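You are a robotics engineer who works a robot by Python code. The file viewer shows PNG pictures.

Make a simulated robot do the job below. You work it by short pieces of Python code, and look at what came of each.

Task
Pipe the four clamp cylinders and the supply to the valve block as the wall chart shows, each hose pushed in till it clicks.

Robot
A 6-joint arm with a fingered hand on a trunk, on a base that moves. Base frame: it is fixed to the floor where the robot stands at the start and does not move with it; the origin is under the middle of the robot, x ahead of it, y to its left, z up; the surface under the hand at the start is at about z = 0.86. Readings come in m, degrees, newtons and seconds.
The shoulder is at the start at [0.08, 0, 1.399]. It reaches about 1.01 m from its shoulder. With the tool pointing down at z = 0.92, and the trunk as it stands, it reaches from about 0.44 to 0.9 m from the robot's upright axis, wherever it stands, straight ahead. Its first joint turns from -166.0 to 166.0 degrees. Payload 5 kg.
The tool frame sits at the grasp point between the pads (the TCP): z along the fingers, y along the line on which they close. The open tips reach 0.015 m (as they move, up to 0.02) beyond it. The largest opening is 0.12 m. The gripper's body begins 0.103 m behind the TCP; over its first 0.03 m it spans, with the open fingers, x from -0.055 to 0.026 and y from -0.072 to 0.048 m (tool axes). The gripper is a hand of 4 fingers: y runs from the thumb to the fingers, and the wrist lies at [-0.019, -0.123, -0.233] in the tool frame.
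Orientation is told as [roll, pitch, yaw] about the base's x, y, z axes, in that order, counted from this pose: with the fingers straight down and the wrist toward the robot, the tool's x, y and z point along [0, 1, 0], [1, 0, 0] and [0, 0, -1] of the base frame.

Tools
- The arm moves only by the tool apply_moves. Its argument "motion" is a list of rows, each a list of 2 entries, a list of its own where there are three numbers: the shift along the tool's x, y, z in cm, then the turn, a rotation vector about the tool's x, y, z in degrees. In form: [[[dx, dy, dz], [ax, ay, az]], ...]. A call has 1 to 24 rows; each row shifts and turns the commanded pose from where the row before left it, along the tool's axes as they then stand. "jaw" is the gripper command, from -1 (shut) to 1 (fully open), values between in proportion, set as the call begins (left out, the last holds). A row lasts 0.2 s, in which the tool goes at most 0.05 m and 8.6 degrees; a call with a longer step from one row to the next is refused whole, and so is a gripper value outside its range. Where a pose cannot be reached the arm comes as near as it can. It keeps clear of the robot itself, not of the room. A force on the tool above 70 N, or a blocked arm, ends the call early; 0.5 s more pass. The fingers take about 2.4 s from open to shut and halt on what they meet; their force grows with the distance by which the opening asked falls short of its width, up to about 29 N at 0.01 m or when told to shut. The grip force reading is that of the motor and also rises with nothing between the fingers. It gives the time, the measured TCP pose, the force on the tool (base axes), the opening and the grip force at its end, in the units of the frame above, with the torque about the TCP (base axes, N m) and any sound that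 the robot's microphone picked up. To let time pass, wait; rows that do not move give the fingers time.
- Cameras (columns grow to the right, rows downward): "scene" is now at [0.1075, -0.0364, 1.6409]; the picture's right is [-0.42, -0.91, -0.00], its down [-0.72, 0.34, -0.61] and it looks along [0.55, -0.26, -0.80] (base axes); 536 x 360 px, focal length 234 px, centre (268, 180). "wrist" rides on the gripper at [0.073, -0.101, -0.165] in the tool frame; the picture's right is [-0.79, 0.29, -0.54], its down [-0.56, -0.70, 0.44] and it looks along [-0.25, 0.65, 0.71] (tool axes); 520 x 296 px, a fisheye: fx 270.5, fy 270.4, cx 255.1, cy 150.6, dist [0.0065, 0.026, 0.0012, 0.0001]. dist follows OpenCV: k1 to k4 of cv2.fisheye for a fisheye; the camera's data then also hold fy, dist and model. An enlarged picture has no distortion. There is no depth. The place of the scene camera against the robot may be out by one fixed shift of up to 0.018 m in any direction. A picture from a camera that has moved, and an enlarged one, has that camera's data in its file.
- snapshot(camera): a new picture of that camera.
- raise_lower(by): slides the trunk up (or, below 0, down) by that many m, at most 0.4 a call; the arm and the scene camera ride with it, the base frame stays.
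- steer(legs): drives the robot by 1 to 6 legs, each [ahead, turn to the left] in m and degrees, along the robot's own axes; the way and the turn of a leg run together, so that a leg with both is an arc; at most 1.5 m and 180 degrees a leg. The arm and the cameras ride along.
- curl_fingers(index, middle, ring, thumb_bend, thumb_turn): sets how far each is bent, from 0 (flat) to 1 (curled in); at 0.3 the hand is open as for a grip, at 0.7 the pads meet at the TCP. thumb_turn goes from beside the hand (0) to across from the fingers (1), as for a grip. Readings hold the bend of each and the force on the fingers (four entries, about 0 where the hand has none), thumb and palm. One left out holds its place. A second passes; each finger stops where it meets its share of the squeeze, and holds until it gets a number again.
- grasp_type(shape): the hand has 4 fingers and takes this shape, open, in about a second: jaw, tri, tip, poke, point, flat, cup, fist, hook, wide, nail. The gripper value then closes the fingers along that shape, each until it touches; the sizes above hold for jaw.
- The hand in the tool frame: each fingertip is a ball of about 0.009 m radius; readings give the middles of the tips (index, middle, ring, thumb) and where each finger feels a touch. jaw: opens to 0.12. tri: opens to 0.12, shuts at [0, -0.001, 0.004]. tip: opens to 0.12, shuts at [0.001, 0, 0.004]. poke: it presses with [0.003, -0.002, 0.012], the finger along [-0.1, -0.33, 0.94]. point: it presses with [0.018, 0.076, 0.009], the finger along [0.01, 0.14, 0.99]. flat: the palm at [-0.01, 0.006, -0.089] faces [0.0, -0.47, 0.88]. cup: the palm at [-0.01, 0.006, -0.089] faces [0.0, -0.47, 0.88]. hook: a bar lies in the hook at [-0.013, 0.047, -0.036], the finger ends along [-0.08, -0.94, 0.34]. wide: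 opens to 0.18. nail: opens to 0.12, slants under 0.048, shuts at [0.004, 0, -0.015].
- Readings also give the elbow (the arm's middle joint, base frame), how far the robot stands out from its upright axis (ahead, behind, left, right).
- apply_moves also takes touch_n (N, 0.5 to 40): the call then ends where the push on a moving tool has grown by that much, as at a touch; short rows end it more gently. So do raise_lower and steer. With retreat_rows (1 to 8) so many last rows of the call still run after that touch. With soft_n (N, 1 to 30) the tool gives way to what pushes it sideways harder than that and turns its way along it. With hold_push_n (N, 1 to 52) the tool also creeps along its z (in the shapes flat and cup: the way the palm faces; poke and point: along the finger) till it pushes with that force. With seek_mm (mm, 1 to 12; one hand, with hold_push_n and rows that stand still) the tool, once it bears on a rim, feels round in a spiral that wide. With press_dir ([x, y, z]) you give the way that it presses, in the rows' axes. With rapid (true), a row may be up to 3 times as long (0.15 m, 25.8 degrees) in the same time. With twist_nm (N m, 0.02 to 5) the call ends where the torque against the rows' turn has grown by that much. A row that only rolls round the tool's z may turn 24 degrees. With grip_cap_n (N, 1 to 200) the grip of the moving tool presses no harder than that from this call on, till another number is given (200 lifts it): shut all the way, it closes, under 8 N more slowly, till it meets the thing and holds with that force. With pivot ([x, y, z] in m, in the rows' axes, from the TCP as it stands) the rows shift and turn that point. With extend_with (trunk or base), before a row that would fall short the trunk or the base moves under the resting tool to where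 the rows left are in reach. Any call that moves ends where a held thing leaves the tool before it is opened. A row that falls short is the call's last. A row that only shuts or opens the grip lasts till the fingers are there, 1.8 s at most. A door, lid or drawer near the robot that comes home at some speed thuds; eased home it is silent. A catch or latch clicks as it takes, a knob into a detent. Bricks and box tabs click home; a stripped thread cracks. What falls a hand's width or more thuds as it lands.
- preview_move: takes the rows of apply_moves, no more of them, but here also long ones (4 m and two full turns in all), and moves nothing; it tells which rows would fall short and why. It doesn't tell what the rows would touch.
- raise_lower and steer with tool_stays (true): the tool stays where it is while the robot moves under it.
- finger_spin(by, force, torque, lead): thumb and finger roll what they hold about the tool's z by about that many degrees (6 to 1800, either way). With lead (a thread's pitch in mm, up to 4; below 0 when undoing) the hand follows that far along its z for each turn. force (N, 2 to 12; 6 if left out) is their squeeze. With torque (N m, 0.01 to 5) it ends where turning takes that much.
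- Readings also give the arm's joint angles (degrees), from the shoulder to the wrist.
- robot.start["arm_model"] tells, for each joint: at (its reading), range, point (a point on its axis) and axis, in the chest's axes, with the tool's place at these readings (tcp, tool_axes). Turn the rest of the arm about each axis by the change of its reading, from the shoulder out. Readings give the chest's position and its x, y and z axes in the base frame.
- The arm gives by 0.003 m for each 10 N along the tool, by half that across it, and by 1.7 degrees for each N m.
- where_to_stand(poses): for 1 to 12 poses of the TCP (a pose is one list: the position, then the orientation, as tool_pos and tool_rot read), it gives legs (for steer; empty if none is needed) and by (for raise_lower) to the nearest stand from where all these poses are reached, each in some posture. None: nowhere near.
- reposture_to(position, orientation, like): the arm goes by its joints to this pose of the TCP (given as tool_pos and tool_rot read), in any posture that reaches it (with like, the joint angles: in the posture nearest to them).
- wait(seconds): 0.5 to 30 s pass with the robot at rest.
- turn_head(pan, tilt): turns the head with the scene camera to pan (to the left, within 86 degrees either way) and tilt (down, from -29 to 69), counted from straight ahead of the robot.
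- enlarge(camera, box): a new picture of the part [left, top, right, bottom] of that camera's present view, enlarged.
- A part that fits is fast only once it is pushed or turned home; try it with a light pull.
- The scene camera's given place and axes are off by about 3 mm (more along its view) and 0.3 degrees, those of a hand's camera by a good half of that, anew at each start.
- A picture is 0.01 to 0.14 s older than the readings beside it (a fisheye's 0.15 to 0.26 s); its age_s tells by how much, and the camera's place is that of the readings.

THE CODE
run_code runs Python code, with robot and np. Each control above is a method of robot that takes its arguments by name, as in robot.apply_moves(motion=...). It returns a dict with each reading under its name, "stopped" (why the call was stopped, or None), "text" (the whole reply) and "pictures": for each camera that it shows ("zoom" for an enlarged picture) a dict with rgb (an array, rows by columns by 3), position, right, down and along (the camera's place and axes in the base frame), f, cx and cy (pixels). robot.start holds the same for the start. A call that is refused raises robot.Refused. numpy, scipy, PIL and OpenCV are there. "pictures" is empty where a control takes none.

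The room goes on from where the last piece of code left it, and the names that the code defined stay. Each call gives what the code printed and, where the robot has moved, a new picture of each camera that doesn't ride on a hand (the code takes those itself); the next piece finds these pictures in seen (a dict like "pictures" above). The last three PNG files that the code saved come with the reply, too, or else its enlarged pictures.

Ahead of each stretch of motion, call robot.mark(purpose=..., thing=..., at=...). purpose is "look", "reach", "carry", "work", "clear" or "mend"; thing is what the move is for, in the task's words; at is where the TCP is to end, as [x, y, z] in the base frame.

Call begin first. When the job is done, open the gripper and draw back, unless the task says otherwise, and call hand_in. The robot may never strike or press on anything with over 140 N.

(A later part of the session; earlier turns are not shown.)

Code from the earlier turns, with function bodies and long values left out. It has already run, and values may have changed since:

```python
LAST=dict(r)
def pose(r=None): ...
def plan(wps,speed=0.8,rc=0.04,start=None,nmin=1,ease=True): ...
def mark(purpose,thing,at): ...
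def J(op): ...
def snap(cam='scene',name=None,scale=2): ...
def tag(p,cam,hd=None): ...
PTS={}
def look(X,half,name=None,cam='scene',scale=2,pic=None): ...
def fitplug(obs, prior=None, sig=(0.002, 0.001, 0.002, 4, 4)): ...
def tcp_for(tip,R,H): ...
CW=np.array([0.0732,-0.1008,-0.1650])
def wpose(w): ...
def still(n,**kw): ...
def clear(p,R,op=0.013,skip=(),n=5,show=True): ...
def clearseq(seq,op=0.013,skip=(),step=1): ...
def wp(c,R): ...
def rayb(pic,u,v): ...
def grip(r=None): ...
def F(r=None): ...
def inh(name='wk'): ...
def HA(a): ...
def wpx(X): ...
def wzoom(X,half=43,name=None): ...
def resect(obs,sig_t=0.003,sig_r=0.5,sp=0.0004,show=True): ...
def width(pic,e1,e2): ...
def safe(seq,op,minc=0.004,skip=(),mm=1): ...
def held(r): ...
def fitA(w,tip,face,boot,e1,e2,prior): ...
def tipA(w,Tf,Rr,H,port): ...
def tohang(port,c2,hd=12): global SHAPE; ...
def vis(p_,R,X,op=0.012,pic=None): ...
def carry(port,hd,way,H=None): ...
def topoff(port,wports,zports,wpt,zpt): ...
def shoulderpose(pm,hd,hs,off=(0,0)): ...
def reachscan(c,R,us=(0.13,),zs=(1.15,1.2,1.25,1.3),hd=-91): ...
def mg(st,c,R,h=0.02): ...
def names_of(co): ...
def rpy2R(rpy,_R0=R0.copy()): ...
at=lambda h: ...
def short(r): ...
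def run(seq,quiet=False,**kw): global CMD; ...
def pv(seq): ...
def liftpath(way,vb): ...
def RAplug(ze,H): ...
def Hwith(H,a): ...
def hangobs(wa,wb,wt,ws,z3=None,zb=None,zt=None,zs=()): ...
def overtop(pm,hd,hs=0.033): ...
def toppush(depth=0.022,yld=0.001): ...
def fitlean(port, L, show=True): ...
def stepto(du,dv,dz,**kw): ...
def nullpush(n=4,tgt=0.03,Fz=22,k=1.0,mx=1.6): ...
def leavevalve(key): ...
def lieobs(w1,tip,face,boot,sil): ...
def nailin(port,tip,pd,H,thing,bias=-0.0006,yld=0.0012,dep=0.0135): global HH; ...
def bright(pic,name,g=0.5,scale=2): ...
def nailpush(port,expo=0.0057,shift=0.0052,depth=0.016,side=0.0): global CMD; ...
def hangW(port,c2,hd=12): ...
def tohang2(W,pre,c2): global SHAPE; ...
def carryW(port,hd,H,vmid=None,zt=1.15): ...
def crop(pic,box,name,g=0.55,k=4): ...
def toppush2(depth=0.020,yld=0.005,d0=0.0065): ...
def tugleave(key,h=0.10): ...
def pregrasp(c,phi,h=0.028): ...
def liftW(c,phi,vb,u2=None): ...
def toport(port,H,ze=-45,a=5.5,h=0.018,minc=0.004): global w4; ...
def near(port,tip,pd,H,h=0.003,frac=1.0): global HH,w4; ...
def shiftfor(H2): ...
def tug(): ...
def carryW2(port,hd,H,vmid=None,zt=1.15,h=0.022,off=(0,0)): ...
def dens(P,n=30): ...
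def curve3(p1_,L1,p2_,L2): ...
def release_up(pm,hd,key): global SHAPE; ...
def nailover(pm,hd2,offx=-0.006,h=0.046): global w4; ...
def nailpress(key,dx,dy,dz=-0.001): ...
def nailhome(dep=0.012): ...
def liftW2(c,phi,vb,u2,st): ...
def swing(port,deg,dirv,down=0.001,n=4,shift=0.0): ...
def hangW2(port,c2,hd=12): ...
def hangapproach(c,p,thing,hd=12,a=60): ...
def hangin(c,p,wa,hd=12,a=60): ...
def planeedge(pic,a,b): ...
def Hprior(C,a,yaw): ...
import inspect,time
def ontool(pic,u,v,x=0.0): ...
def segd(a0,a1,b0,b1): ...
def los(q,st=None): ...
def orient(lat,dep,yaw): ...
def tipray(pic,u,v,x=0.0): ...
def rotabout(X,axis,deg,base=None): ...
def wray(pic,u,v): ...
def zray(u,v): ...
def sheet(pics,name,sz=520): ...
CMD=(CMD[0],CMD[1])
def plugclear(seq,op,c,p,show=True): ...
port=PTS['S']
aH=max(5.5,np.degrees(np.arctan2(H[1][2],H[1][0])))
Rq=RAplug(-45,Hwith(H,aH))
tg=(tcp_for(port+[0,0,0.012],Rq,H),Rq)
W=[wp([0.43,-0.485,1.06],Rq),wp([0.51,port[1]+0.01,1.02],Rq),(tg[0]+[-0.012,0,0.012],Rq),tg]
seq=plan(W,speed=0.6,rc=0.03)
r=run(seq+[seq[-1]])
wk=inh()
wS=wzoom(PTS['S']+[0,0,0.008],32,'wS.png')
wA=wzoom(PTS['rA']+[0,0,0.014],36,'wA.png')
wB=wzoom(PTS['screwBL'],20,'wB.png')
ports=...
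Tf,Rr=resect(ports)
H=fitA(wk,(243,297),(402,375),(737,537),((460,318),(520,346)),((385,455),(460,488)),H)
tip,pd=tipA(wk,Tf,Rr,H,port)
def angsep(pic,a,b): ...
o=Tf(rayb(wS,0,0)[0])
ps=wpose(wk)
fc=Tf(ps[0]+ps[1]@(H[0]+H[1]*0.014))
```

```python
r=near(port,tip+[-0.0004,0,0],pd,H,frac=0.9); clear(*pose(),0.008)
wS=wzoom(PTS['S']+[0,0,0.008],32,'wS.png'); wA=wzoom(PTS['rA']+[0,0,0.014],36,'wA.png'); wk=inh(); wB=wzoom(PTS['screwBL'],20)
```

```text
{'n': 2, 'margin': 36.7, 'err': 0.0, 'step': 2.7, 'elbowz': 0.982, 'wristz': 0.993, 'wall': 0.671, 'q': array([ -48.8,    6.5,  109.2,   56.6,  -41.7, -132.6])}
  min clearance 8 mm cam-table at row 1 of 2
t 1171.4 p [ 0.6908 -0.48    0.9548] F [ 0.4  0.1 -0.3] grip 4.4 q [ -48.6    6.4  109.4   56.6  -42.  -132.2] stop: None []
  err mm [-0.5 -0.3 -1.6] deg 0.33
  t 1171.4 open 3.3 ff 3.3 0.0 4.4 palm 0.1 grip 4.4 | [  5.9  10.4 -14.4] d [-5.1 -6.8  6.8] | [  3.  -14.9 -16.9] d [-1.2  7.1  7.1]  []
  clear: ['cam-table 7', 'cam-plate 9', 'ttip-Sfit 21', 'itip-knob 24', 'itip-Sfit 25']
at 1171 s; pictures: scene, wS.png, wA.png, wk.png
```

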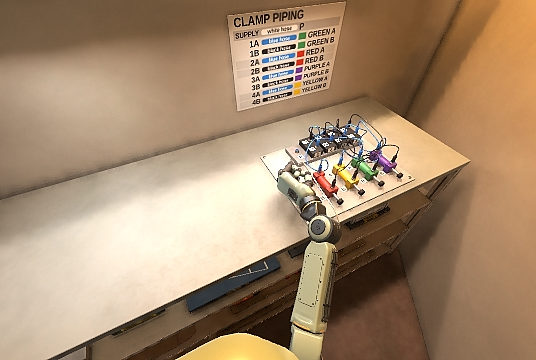

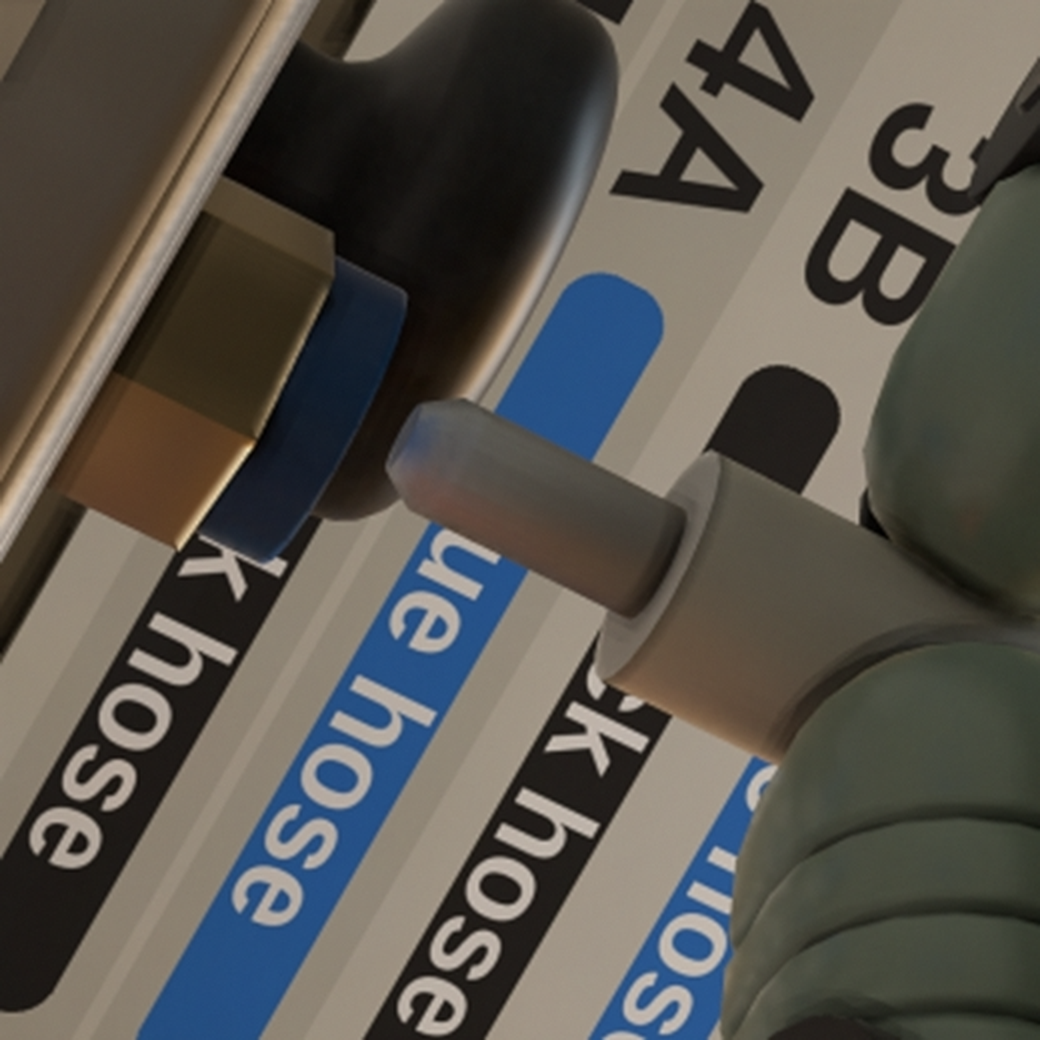

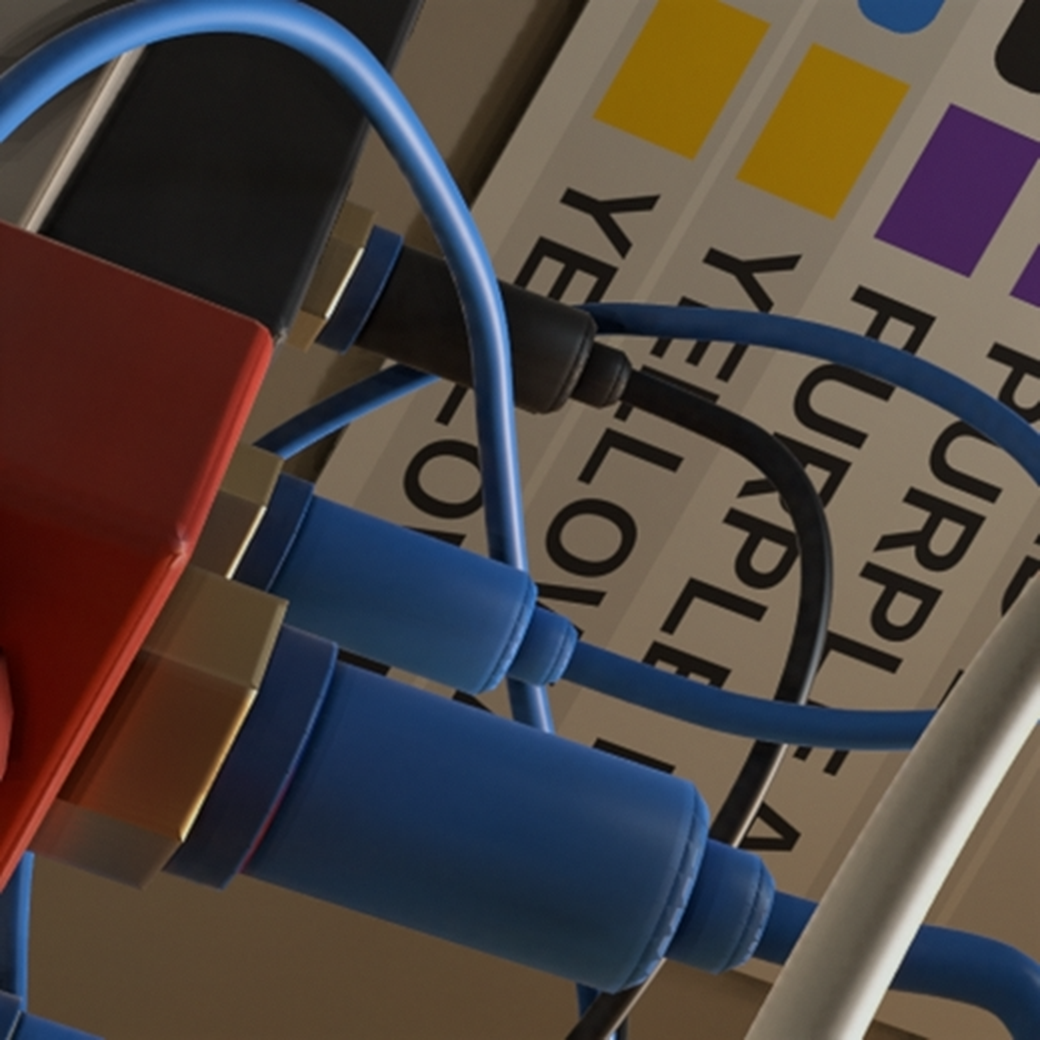

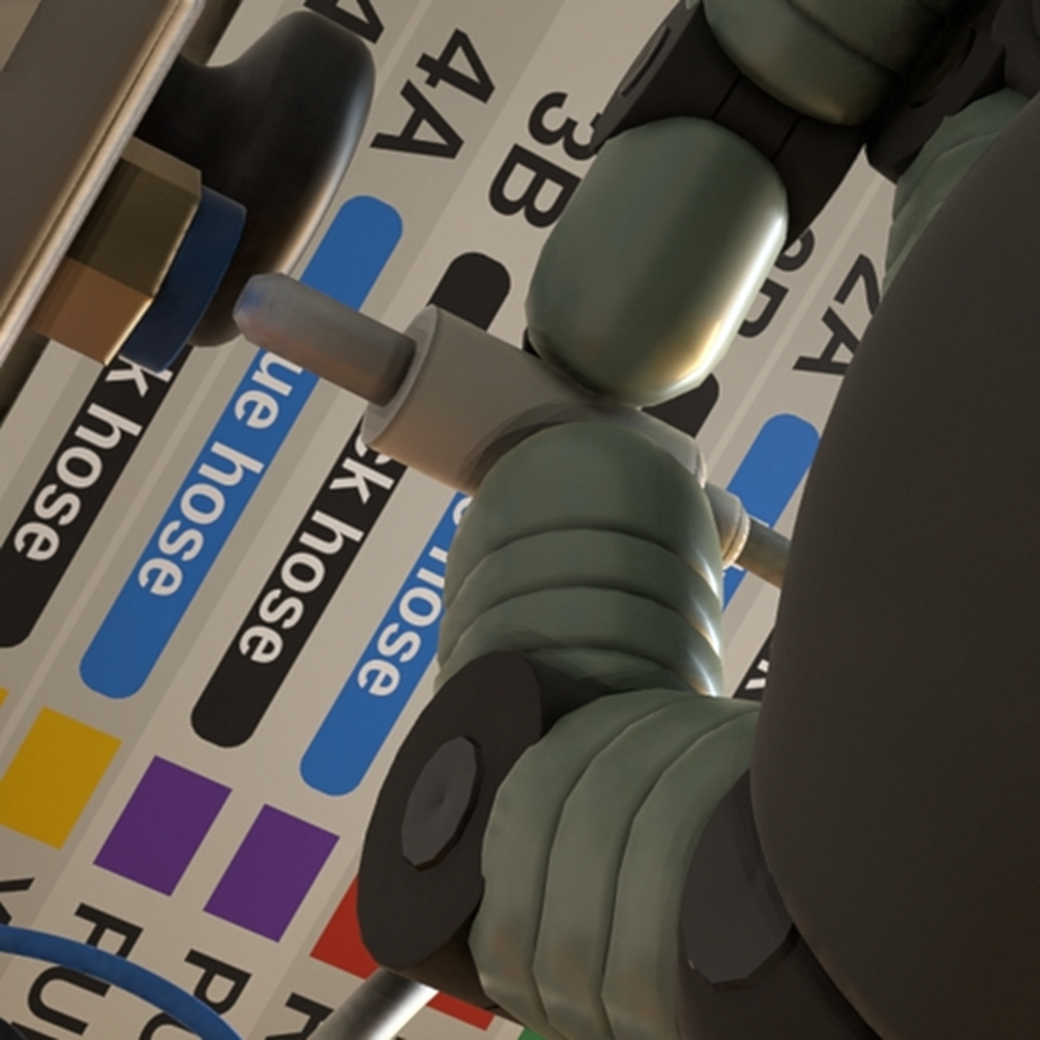

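```python
ports=[(wS,'S',341,429),(wA,'rA',281,768),(wA,'rAtop',762,921),(wA,'1B',373,294),(wA,'1Btop',624,385),(wA,'1Atop',568,660)]
Tf,Rr=resect(ports)
H=fitA(wk,(243,298),(402,375),(735,535),((460,318),(520,346)),((385,455),(460,488)),H)
tip,pd=tipA(wk,Tf,Rr,H,port)
o=Tf(rayb(wS,0,0)[0]); print('cam',o,'collar dist by size %.4f model %.4f'%(0.01426/angsep(wS,(408,296),(274,563)),np.linalg.norm(port-o)))
ps=wpose(wk); fc=Tf(ps[0]+ps[1]@(H[0]+H[1]*0.014)); print('face dist by size %.4f model %.4f'%(0.0122/angsep(wS,(718,452),(603,682)),np.linalg.norm(fc-o)))
print('lateral px',(np.array([403,452])-[341,429]))
for dg in (0,1.5,2.5,3.5):
    tg=rotabout(port,[0,1,0],dg); print(dg); clear(tg[0]-[0,0,0.0115],tg[1],0.008,n=3)
print(PTS['rA'],PTS['yA'])
```

```text
cam shift mm [1.7 1.  2.7] sd [1.  0.7 0.6] rot deg [-0.    0.09 -0.35] res [0.3 0.7 0.4 0.4 0.6 0.2]
C [ 0.0061 -0.0035 -0.0099] a 176.6 yaw -5.7 res [-0.   0.1  0.   0.1 -0.2 -0.3 -0.2  0.1 -0.2  0.2 -0.2 -0.2 -0.  -0.1  0.2 -0.2 -0.3  0.3  0.2 -0.1]
   dist by size 0.1935 model 0.1942
tip-port [0.6 0.4 3.1] dir [-0.025  0.003 -1.   ]
cam [ 0.4999 -0.4288  0.8918] collar dist by size 0.1925 model 0.1884
face dist by size 0.1901 model 0.1928
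lateral px [62 23]
0
  clear: ['cam-table -3', 'cam-plate 4', 'ttip-Sfit 11']
1.5
  clear: ['cam-table 2', 'cam-plate 6', 'ttip-Sfit 11']
2.5
  clear: ['cam-table 5', 'cam-plate 8', 'ttip-Sfit 11']
3.5
  clear: ['cam-table 9', 'cam-plate 10', 'ttip-Sfit 11']
[ 0.6747 -0.5672  0.9189] [ 0.6744 -0.6608  0.9188]
at 1171 s; pictures: none, as the robot has not moved
```

```python
b0=(CMD[0].copy(),CMD[1].copy()); piv=port+(CMD[0]-pose()[0])+[0,0,0.003]; seq=[]
for t,d_ in ((1,0.0003),(1,0.002),(1,0.004),(1,0.006),(1,0.008),(1,0.010),(1,0.012)):
    tg=rotabout(piv,[0,1,0],1.3*t,b0); seq.append((tg[0]+[0,-0.0003,-d_],tg[1]))
clearseq(seq,0.008); mark('work','white hose into the supply port',seq[-1][0])
za=pose()[0][2]; r=run(seq,touch_n=6); grip(r); print(F(r),'down',za-pose()[0][2]); time.sleep(0.25); wk=inh(); clear(*pose(),0.008)
```

```text
min clearance 1 mm cam-table at row 6 of 7
t 1173.3 p [ 0.6907 -0.4792  0.9458] F [-2.4 -0.6  3.8] grip 8.7 q [ -48.9    6.3  108.6   55.8  -42.1 -132.4] stop: None []
  err mm [-1.3  0.8  1.7] deg 0.10
  t 1173.3 open 3.3 ff 7.0 0.1 8.9 palm 0.1 grip 8.7 | [  5.1  10.3 -14.4] d [-5.2 -7.8  7.8] | [  3.  -14.7 -16.4] d [-0.7  6.8  6.6]  []
[-2.4 -0.6  3.8] down 0.009000000000000008
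  clear: ['cam-table 3', 'cam-plate 8', 'ttip-Sfit 13', 'itip-Sfit 17', 'itip-knob 19']
at 1173 s; pictures: scene, wk.png
```

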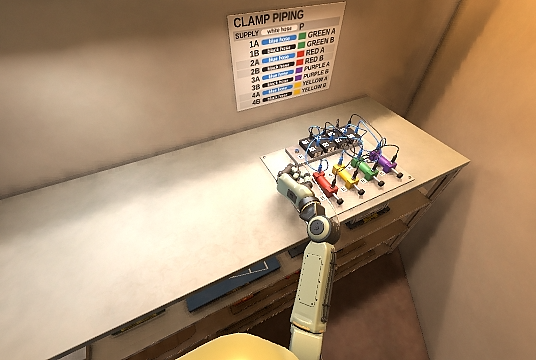

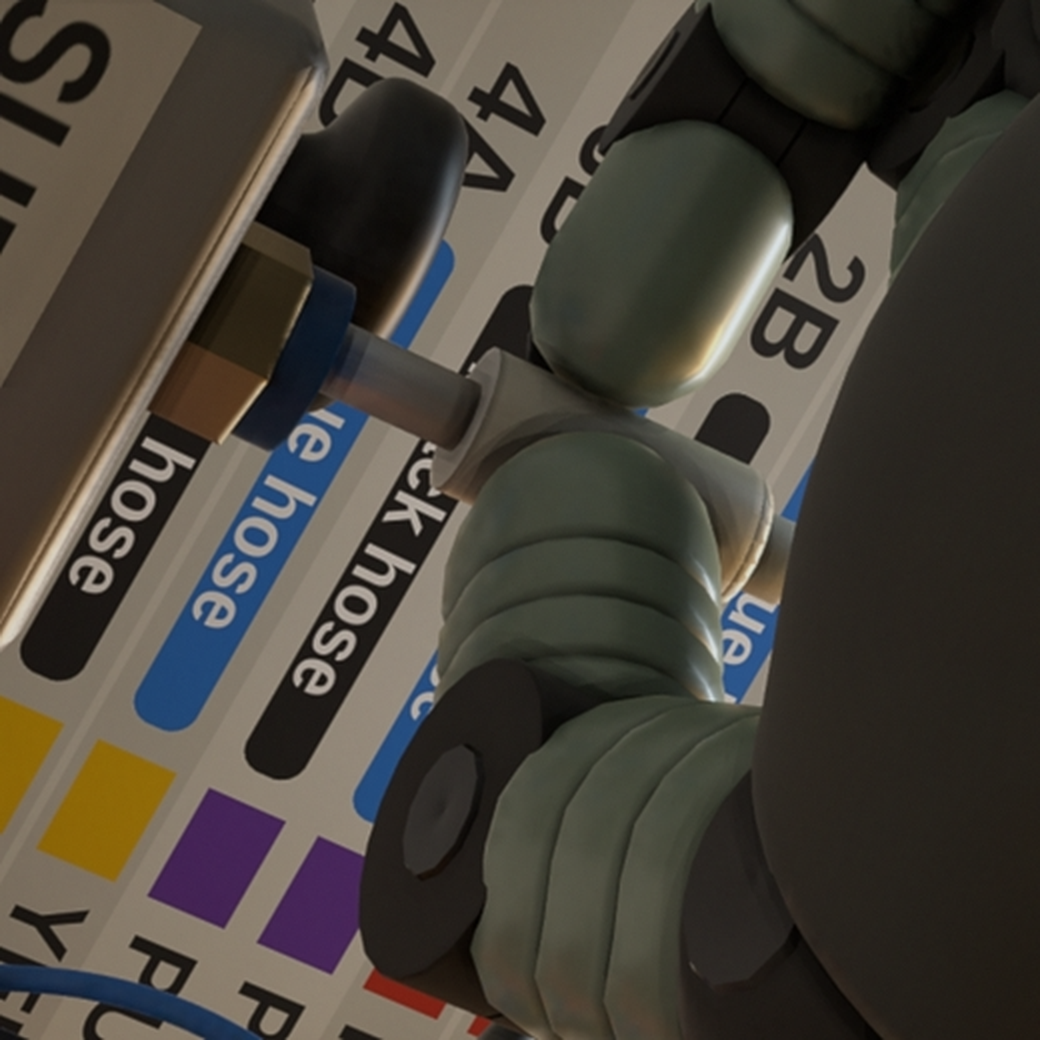

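```python
w4=tag(snap('wrist'),'wrist'); wS=wzoom(PTS['S']+[0,0,0.012],32,'wS.png'); wA=wzoom(PTS['rA']+[0,0,0.014],36,'wA.png'); print(LAST['mean force'] if 'mean force' in LAST else '', F())
```

```text
 [-2.4 -0.6  3.8]
at 1173 s; pictures: wS.png, wA.png
```

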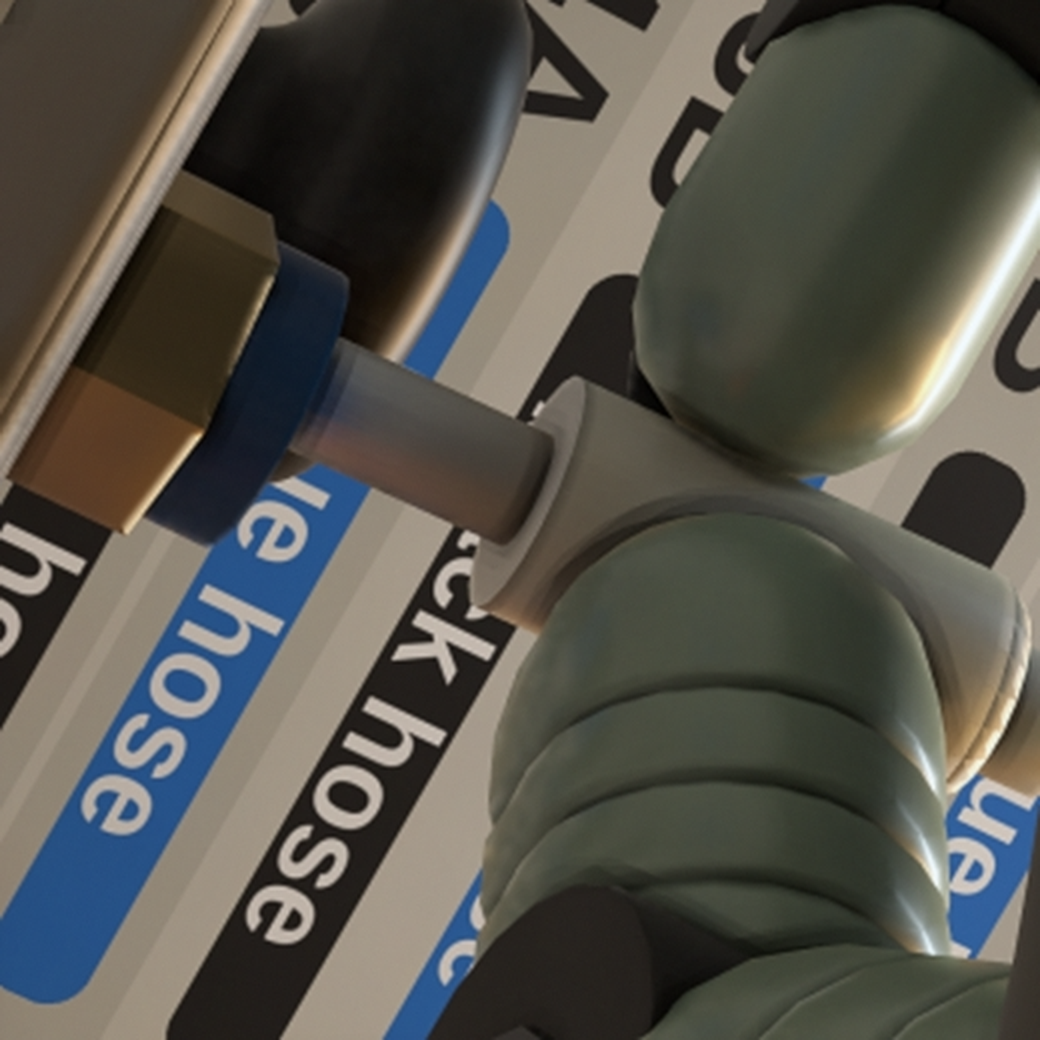

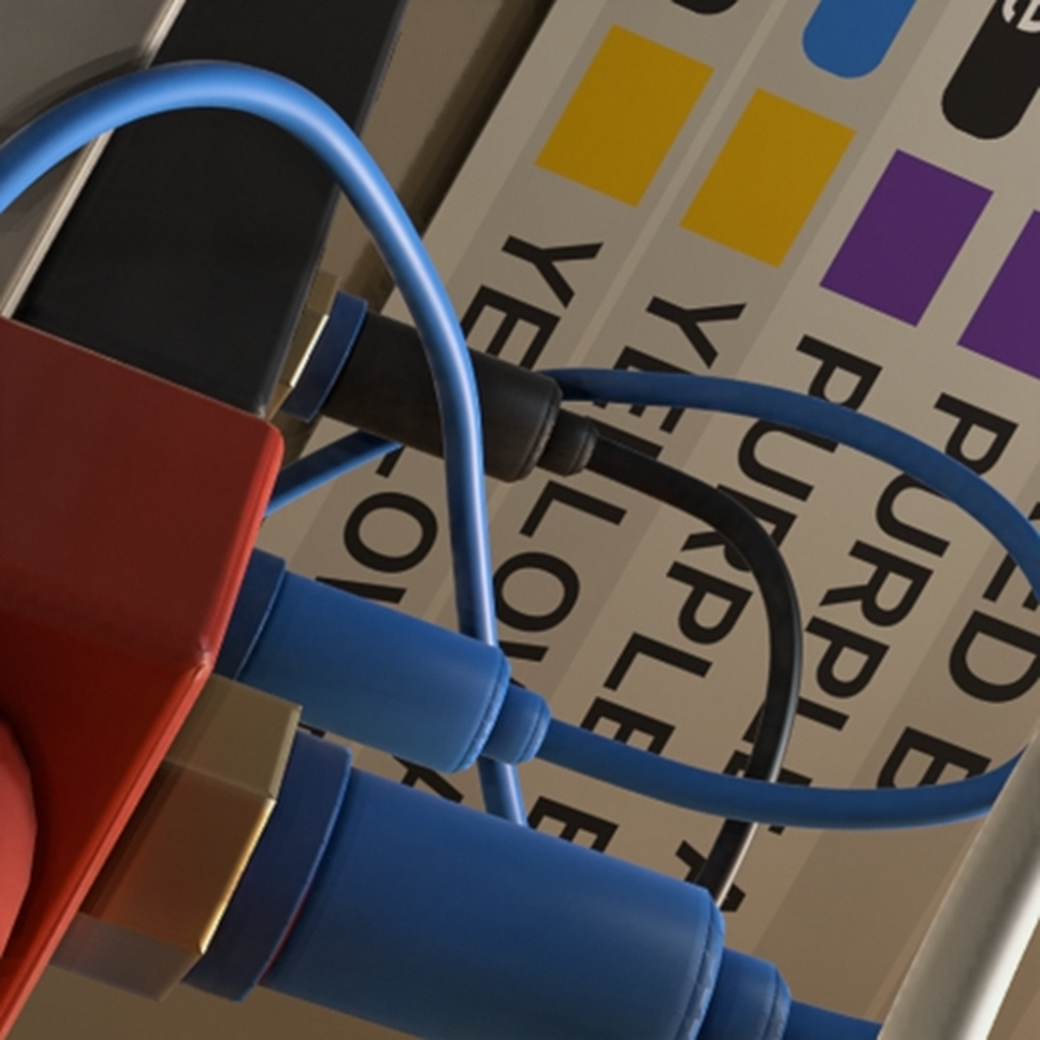

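```python
ports=[(wS,'S',281.5,413),(wA,'rA',296.5,876.5),(wA,'1B',336,362),(wA,'1Btop',592,452),(wA,'1Atop',541,734)]
Tf,Rr=resect(ports)
ps=wpose(wS); Hp=(H[0]-H[1]*0.0058,H[1])
H2=fitplug([(wS,ps,'pt',530,492,0.032),(wS,ps,'sil',610,388,0.0061),(wS,ps,'sil',665,414,0.0061),(wS,ps,'sil',870,509,0.0061),(wS,ps,'sil',980,560,0.0061),(wS,ps,'sil',495,614,0.0061),(wS,ps,'sil',530,630,0.0061),(wS,ps,'sil',360,344,0.00285),(wS,ps,'sil',520,419,0.00285),(wS,ps,'sil',315,459,0.00285),(wS,ps,'sil',480,537,0.00285)],prior=Hp,sig=(0.001,0.0007,0.003,4,4))
tip,pd=tipA(wS,Tf,Rr,H2,port); print('pinch-port',np.round((Tf(ps[0]+ps[1]@(H2[0]+H2[1]*0.004))-port)*1000,1))
r=still(3); print(r['text'].split('\n')[3:7]); grip(r)
```

```text
cam shift mm [1.  2.  0.8] sd [1.2 0.7 0.7] rot deg [ 0.13 -0.11 -0.4 ] res [0.2 0.2 0.7 0.7 0.2]
C [-0.0002 -0.0032 -0.0101] a 176.6 yaw -7.1 res [-0.2 -0.5 -0.2 -0.  -0.4  0.3  0.   0.1  0.2  0.1  0.1  0.1  0.2  0.2  0.5  0.3  0.1  0.7]
tip-port [ 2.   0.9 -0.9] dir [-0.059 -0.013 -0.998]
pinch-port [ 3.4  1.2 23.6]
['ft_force: [-1.3, 0.6, 3.6]', 'mean force: [-0.98, 0.17, 3.5]', 'wrist_torque: [0.01, 0.05, 0.01]', 'opening: 0.0033']
  t 1174.0 open 3.3 ff 7.0 0.0 9.0 palm 0.0 grip 8.5 | [  5.1  10.3 -14.4] d [-5.2 -7.   7.1] | [  3.  -14.7 -16.4] d [-1.1  6.   7. ]  []
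at 1174 s; pictures: scene
```

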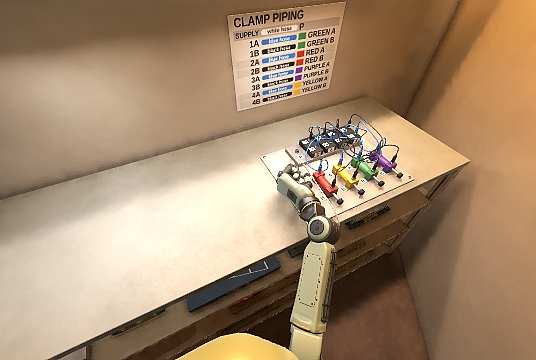

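```python
b0=(CMD[0].copy(),CMD[1].copy()); piv=CMD[0]+CMD[1]@(H2[0]+H2[1]*0.0285); yax=CMD[1][:,1]; seq=[]
sgn=1 if rotabout(piv,yax,1,b0)[1][2,2]<CMD[1][2,2] else -1
for t,d_ in ((0.3,-0.0015),(1,-0.0018),(1,-0.001),(1,0.001),(1,0.003),(1,0.005),(1,0.0065)):
    tg=rotabout(piv,yax,sgn*1.2*t,b0); seq.append((tg[0]+np.array([-0.0019,-0.001,0])*t+np.array([-0.0008,0,0])*max(0,d_-0.001)/0.0055+[0,0,-d_],tg[1]))
clearseq(seq,0.008); print('cam z now',Tf(rayb(wS,0,0)[0]),(seq[-1][0]+seq[-1][1]@CW)-(b0[0]+b0[1]@CW))
za=pose()[0][2]; r=run(seq,touch_n=7,grip_cap_n=12); grip(r); print(F(r),'down',za-pose()[0][2]); time.sleep(0.25); w4=tag(snap('wrist'),'wrist'); wS=wzoom(PTS['S']+[0,0,0.012],32,'wS.png'); clear(*pose(),0.008)
```

```text
min clearance -2 mm cam-table at row 6 of 7
cam z now [ 0.5012 -0.4271  0.8846] [-0.0033 -0.0007 -0.0032]
t 1175.9 p [ 0.6883 -0.4811  0.94  ] F [-0.8  1.4  5.3] grip 11.6 q [ -48.4    6.2  108.3   55.8  -42.8 -131.8] stop: None []
  err mm [-1.4  0.3  2.6] deg 0.26
  t 1175.9 open 3.2 ff 10.8 0.0 10.7 palm 0.0 grip 11.6 | [  6.4   9.9 -14.3] d [-3.3 -6.3  7. ] | [  3.7 -15.3 -16.1] d [-2.5  7.6  7.1]  []
[-0.8  1.4  5.3] down 0.005800000000000027
  clear: ['cam-table -0', 'ttip-Sfit 8', 'cam-plate 10', 'itip-Sfit 11', 'ttip-supply 19']
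at 1176 s; pictures: scene, wS.png
```

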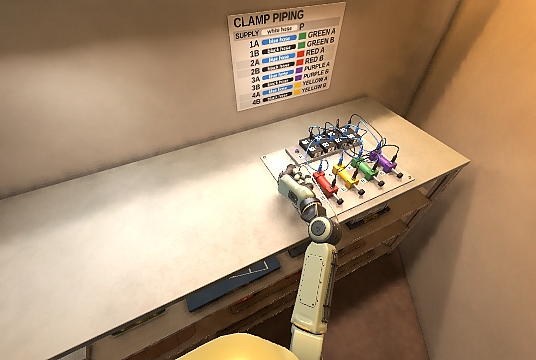

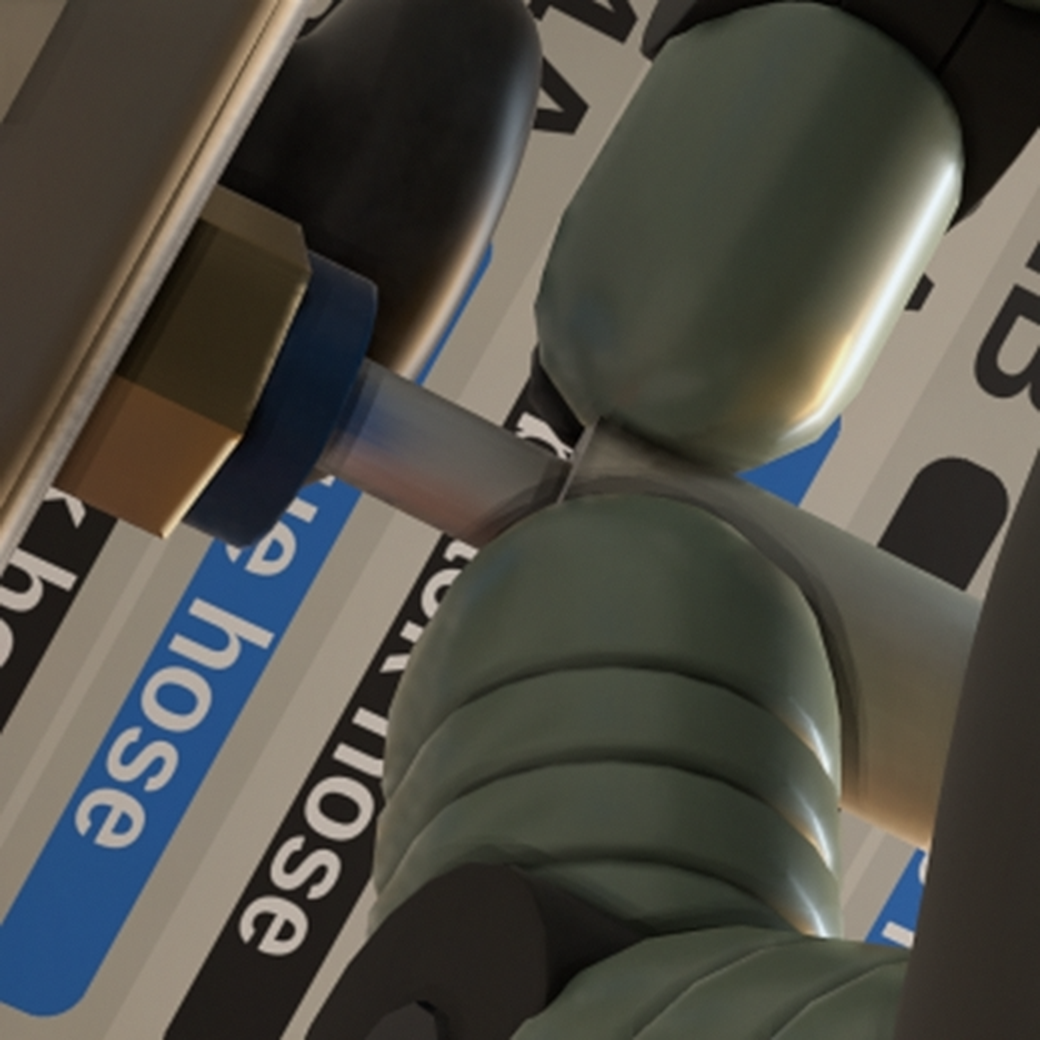

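```python
wC=wzoom(PTS['S']+[0,0,0.004],17,'wC.png'); crop(wC,[0,0,1040,1040],'wC.png',0.5,1)
z3=look(port+[0,0,0.02],18,'z3.png'); print(LAST['fingertips'])
```

```text
[[0.0064, 0.0099, -0.0143], [-0.0108, -0.0033, -0.0696], [-0.0334, -0.0056, -0.0776], [0.0037, -0.0153, -0.0161]]
at 1177 s; pictures: wC.png, z3.png
```

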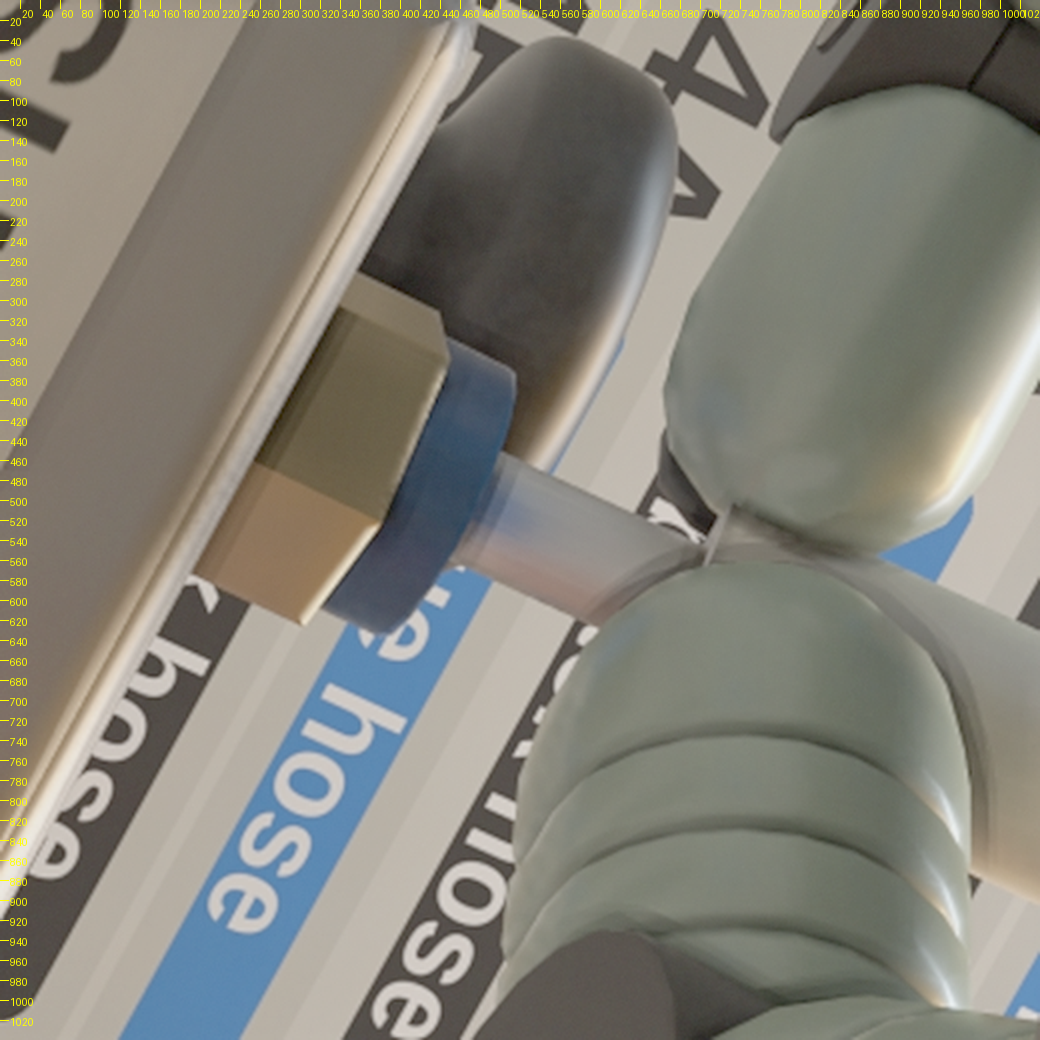

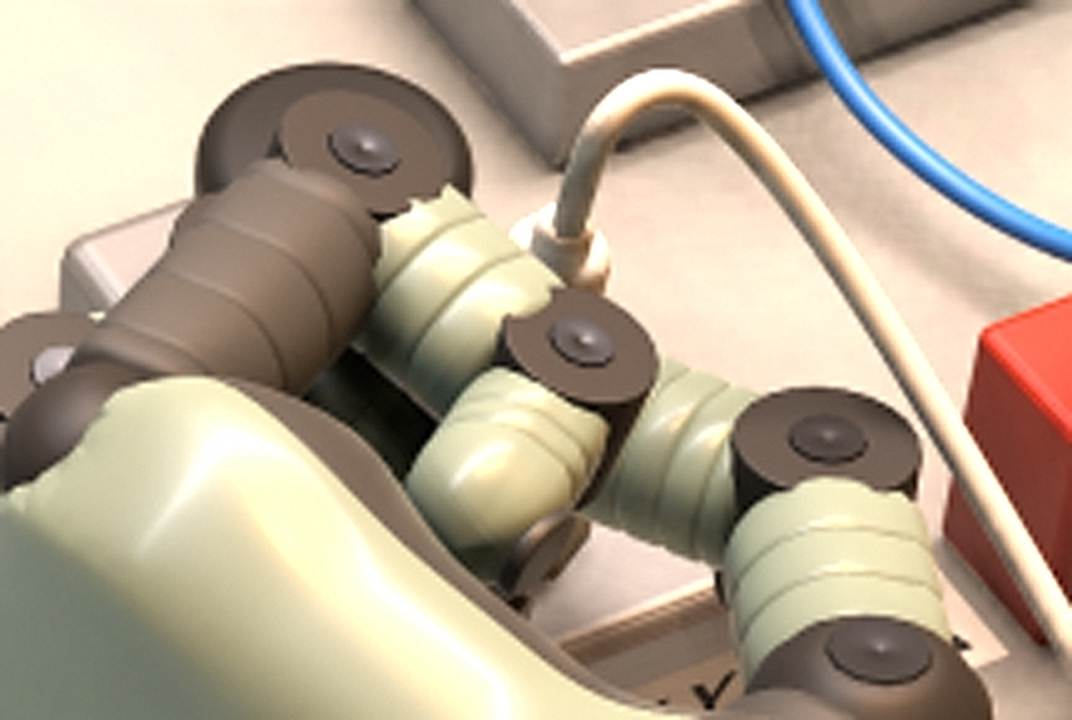

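```python
za_=look((PTS['rA']+PTS['rB'])/2+[0,0,0.015],18,'za.png'); zp_=look(PTS['P']+[-0.01,-0.035,0.02],18,'zp.png'); wA=wzoom(PTS['rA']+[0.02,0,0.014],40,'wA.png')
```

```text
at 1177 s; pictures: za.png, zp.png, wA.png
```

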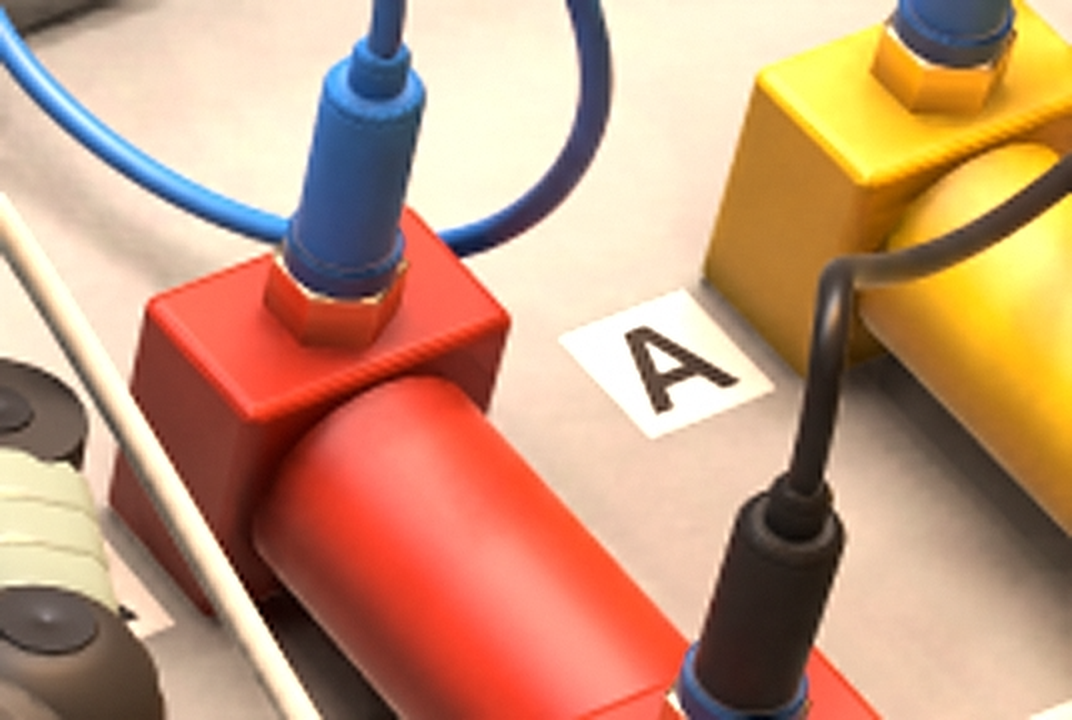

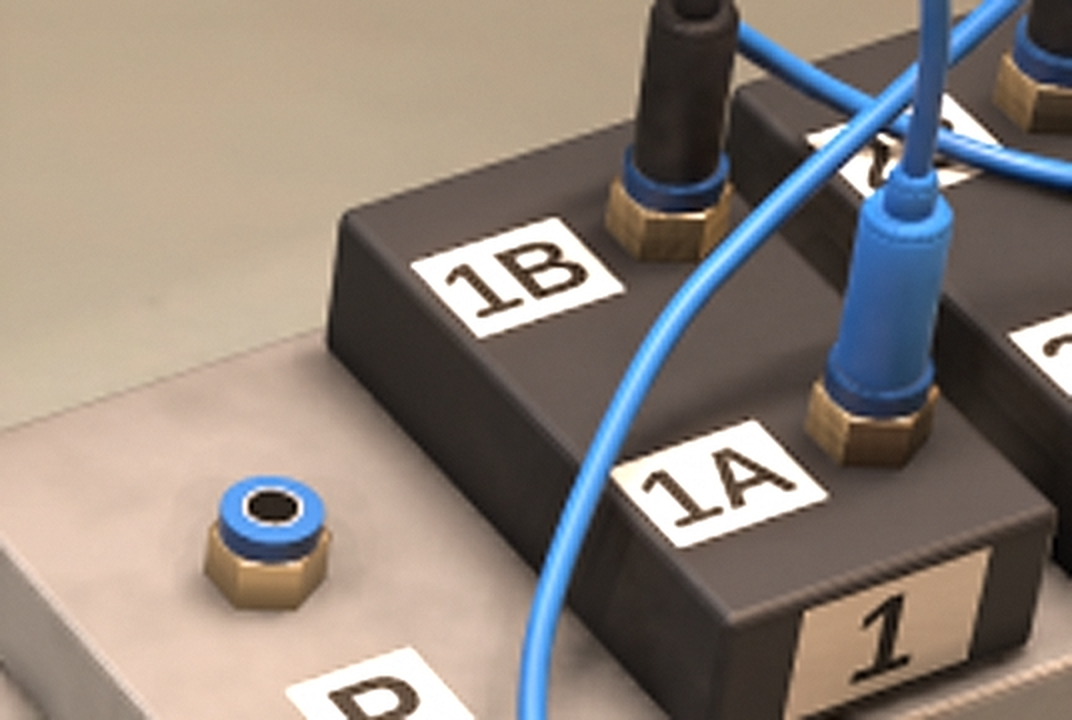

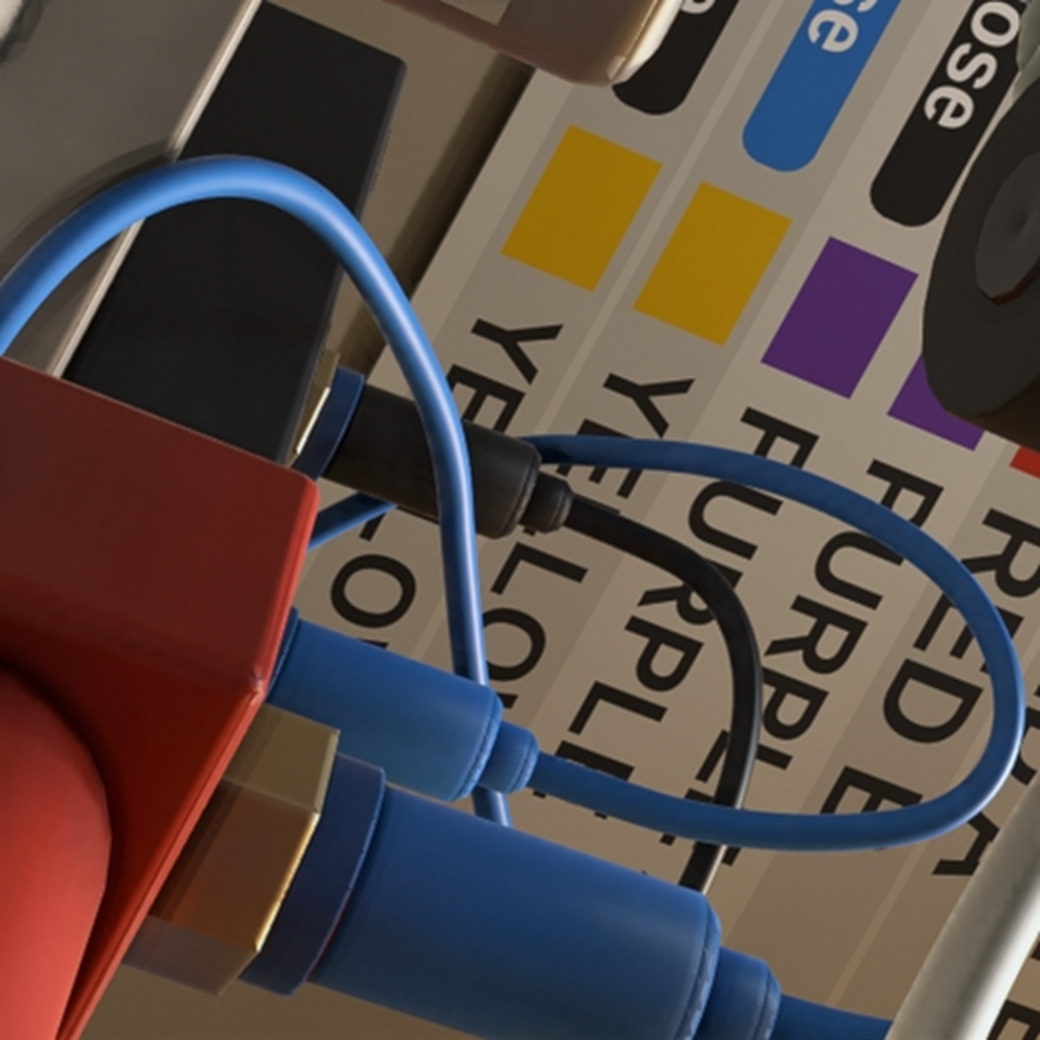

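```python
zports=[(za_,'rAtop',384,54),(za_,'rA',343,238),(za_,'rBtop',805,492),(zp_,'P',272,508),(zp_,'1Atop',917,180),(zp_,'1A',882,364),(zp_,'1B',677,158)]
Tz,Rz_=resect(zports,sig_t=0.002,sig_r=0.15,sp=0.0003)
o,d=rayb(z3,570,232); o,d=Tz(o),Rz_@d
for h in (0.044,0.045,0.046): print(h,np.round((o+d*(port[2]+h-o[2])/d[2]-port)*1000,1))
ports=[(wC,'S',451,504),(wA,'rA',339.5,883),(wA,'1Btop',567,508),(wA,'1Atop',533,768),(wA,'rAtop',768,1015)]
Tf,Rr=resect(ports); oc=Tf(rayb(wC,0,0)[0]); print('cam',oc,np.linalg.norm(port-oc))
wcol,E1,E2=width(wC,((455,343),(505,369)),((328,609),(372,630))); print('collar dist',0.01426/wcol)
wpin,E3,E4=width(wC,((560,477),(650,520)),((490,577),(575,617))); print('pin dia at collar distance',wpin*np.linalg.norm(port+[0,0,0.006]-oc))
def planeoff(E):
    Dd=np.array([Rr@rayb(wC,*q)[1] for q in E]); n=np.linalg.svd(Dd)[2][-1]; n*=np.sign(n[1]); return n
for nm,E in (('col up',E1),('col lo',E2),('pin up',E3),('pin lo',E4)):
    n=planeoff(E); d0=Rr@rayb(wC,*E[4])[1]; X=oc+d0*np.linalg.norm((port-oc)[:2])/np.linalg.norm(d0[:2]); lat=np.cross([0,0,1],(port-oc)*[1,1,0]); lat/=np.linalg.norm(lat); print(nm,'lat %.2f h %.1f'%((X-port)@lat*1000,(X-port)[2]*1000),'lean',np.round(np.degrees(-n[2]),1))
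print(lat)
```

```text
cam shift mm [ 2.  -0.   0.3] sd [1.  1.4 1.5] rot deg [0.07 0.1  0.05] res [0.5 0.2 0.3 0.1 0.6 0.2 0.5]
0.044 [-4.4  1.6 44. ]
0.045 [-5.2  2.2 45. ]
0.046 [-6.   2.8 46. ]
cam shift mm [1.9 1.5 0.1] sd [1.1 0.7 0.6] rot deg [ 0.21 -0.12 -0.36] res [0.2 0.6 0.4 0.4 0.6]
cam [ 0.4968 -0.4278  0.8806] 0.1937221244692939
collar dist 0.1909922300006876
pin dia at collar distance 0.005860186663948081
col up lat 7.09 h -1.8 lean -0.8
col lo lat -7.31 h -2.0 lean -0.3
pin up lat 3.23 h 7.0 lean 1.2
pin lo lat -2.62 h 5.8 lean 0.1
[ 0.2574  0.9663 -0.    ]
at 1177 s; pictures: none, as the robot has not moved
```

```python
p0_=CMD[0].copy(); Rq=CMD[1]; sh=np.array([0.0014,-0.0005,0])
mark('mend','white hose end in the supply port',p0_+sh+[0,0,0.014])
r=run([(p0_+sh*0.5+[0,0,0.0012],Rq),(p0_+sh+[0,0,0.0016],Rq),(p0_+sh+[0,0,0.0016],Rq)],jaw=J(0.007),quiet=True); grip(r); print(F(r))
r=run([(p0_+sh+[0,0,z_],Rq) for z_ in (0.005,0.009,0.012,0.014)],quiet=True); grip(r); print(F(r)); time.sleep(0.25)
w4=tag(snap('wrist'),'wrist'); wS=wzoom(PTS['S']+[0,0,0.016],36,'wS.png'); z3=look(port+[0,0,0.02],18,'z3.png')
```

```text
t 1177.9 open 7.3 ff 0.0 0.0 0.0 palm 0.0 grip 0.1 | [  5.4  13.  -13.6] | [  3.7 -15.3 -16.1]  []
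[0.2 0.3 0.2]
  t 1179.1 open 7.3 ff 0.0 0.0 0.0 palm 0.0 grip 0.1 | [  5.4  13.  -13.6] | [  3.2 -14.7 -16.4]  []
[-0.7  0.4  0.3]
at 1180 s; pictures: scene, wS.png, z3.png
```

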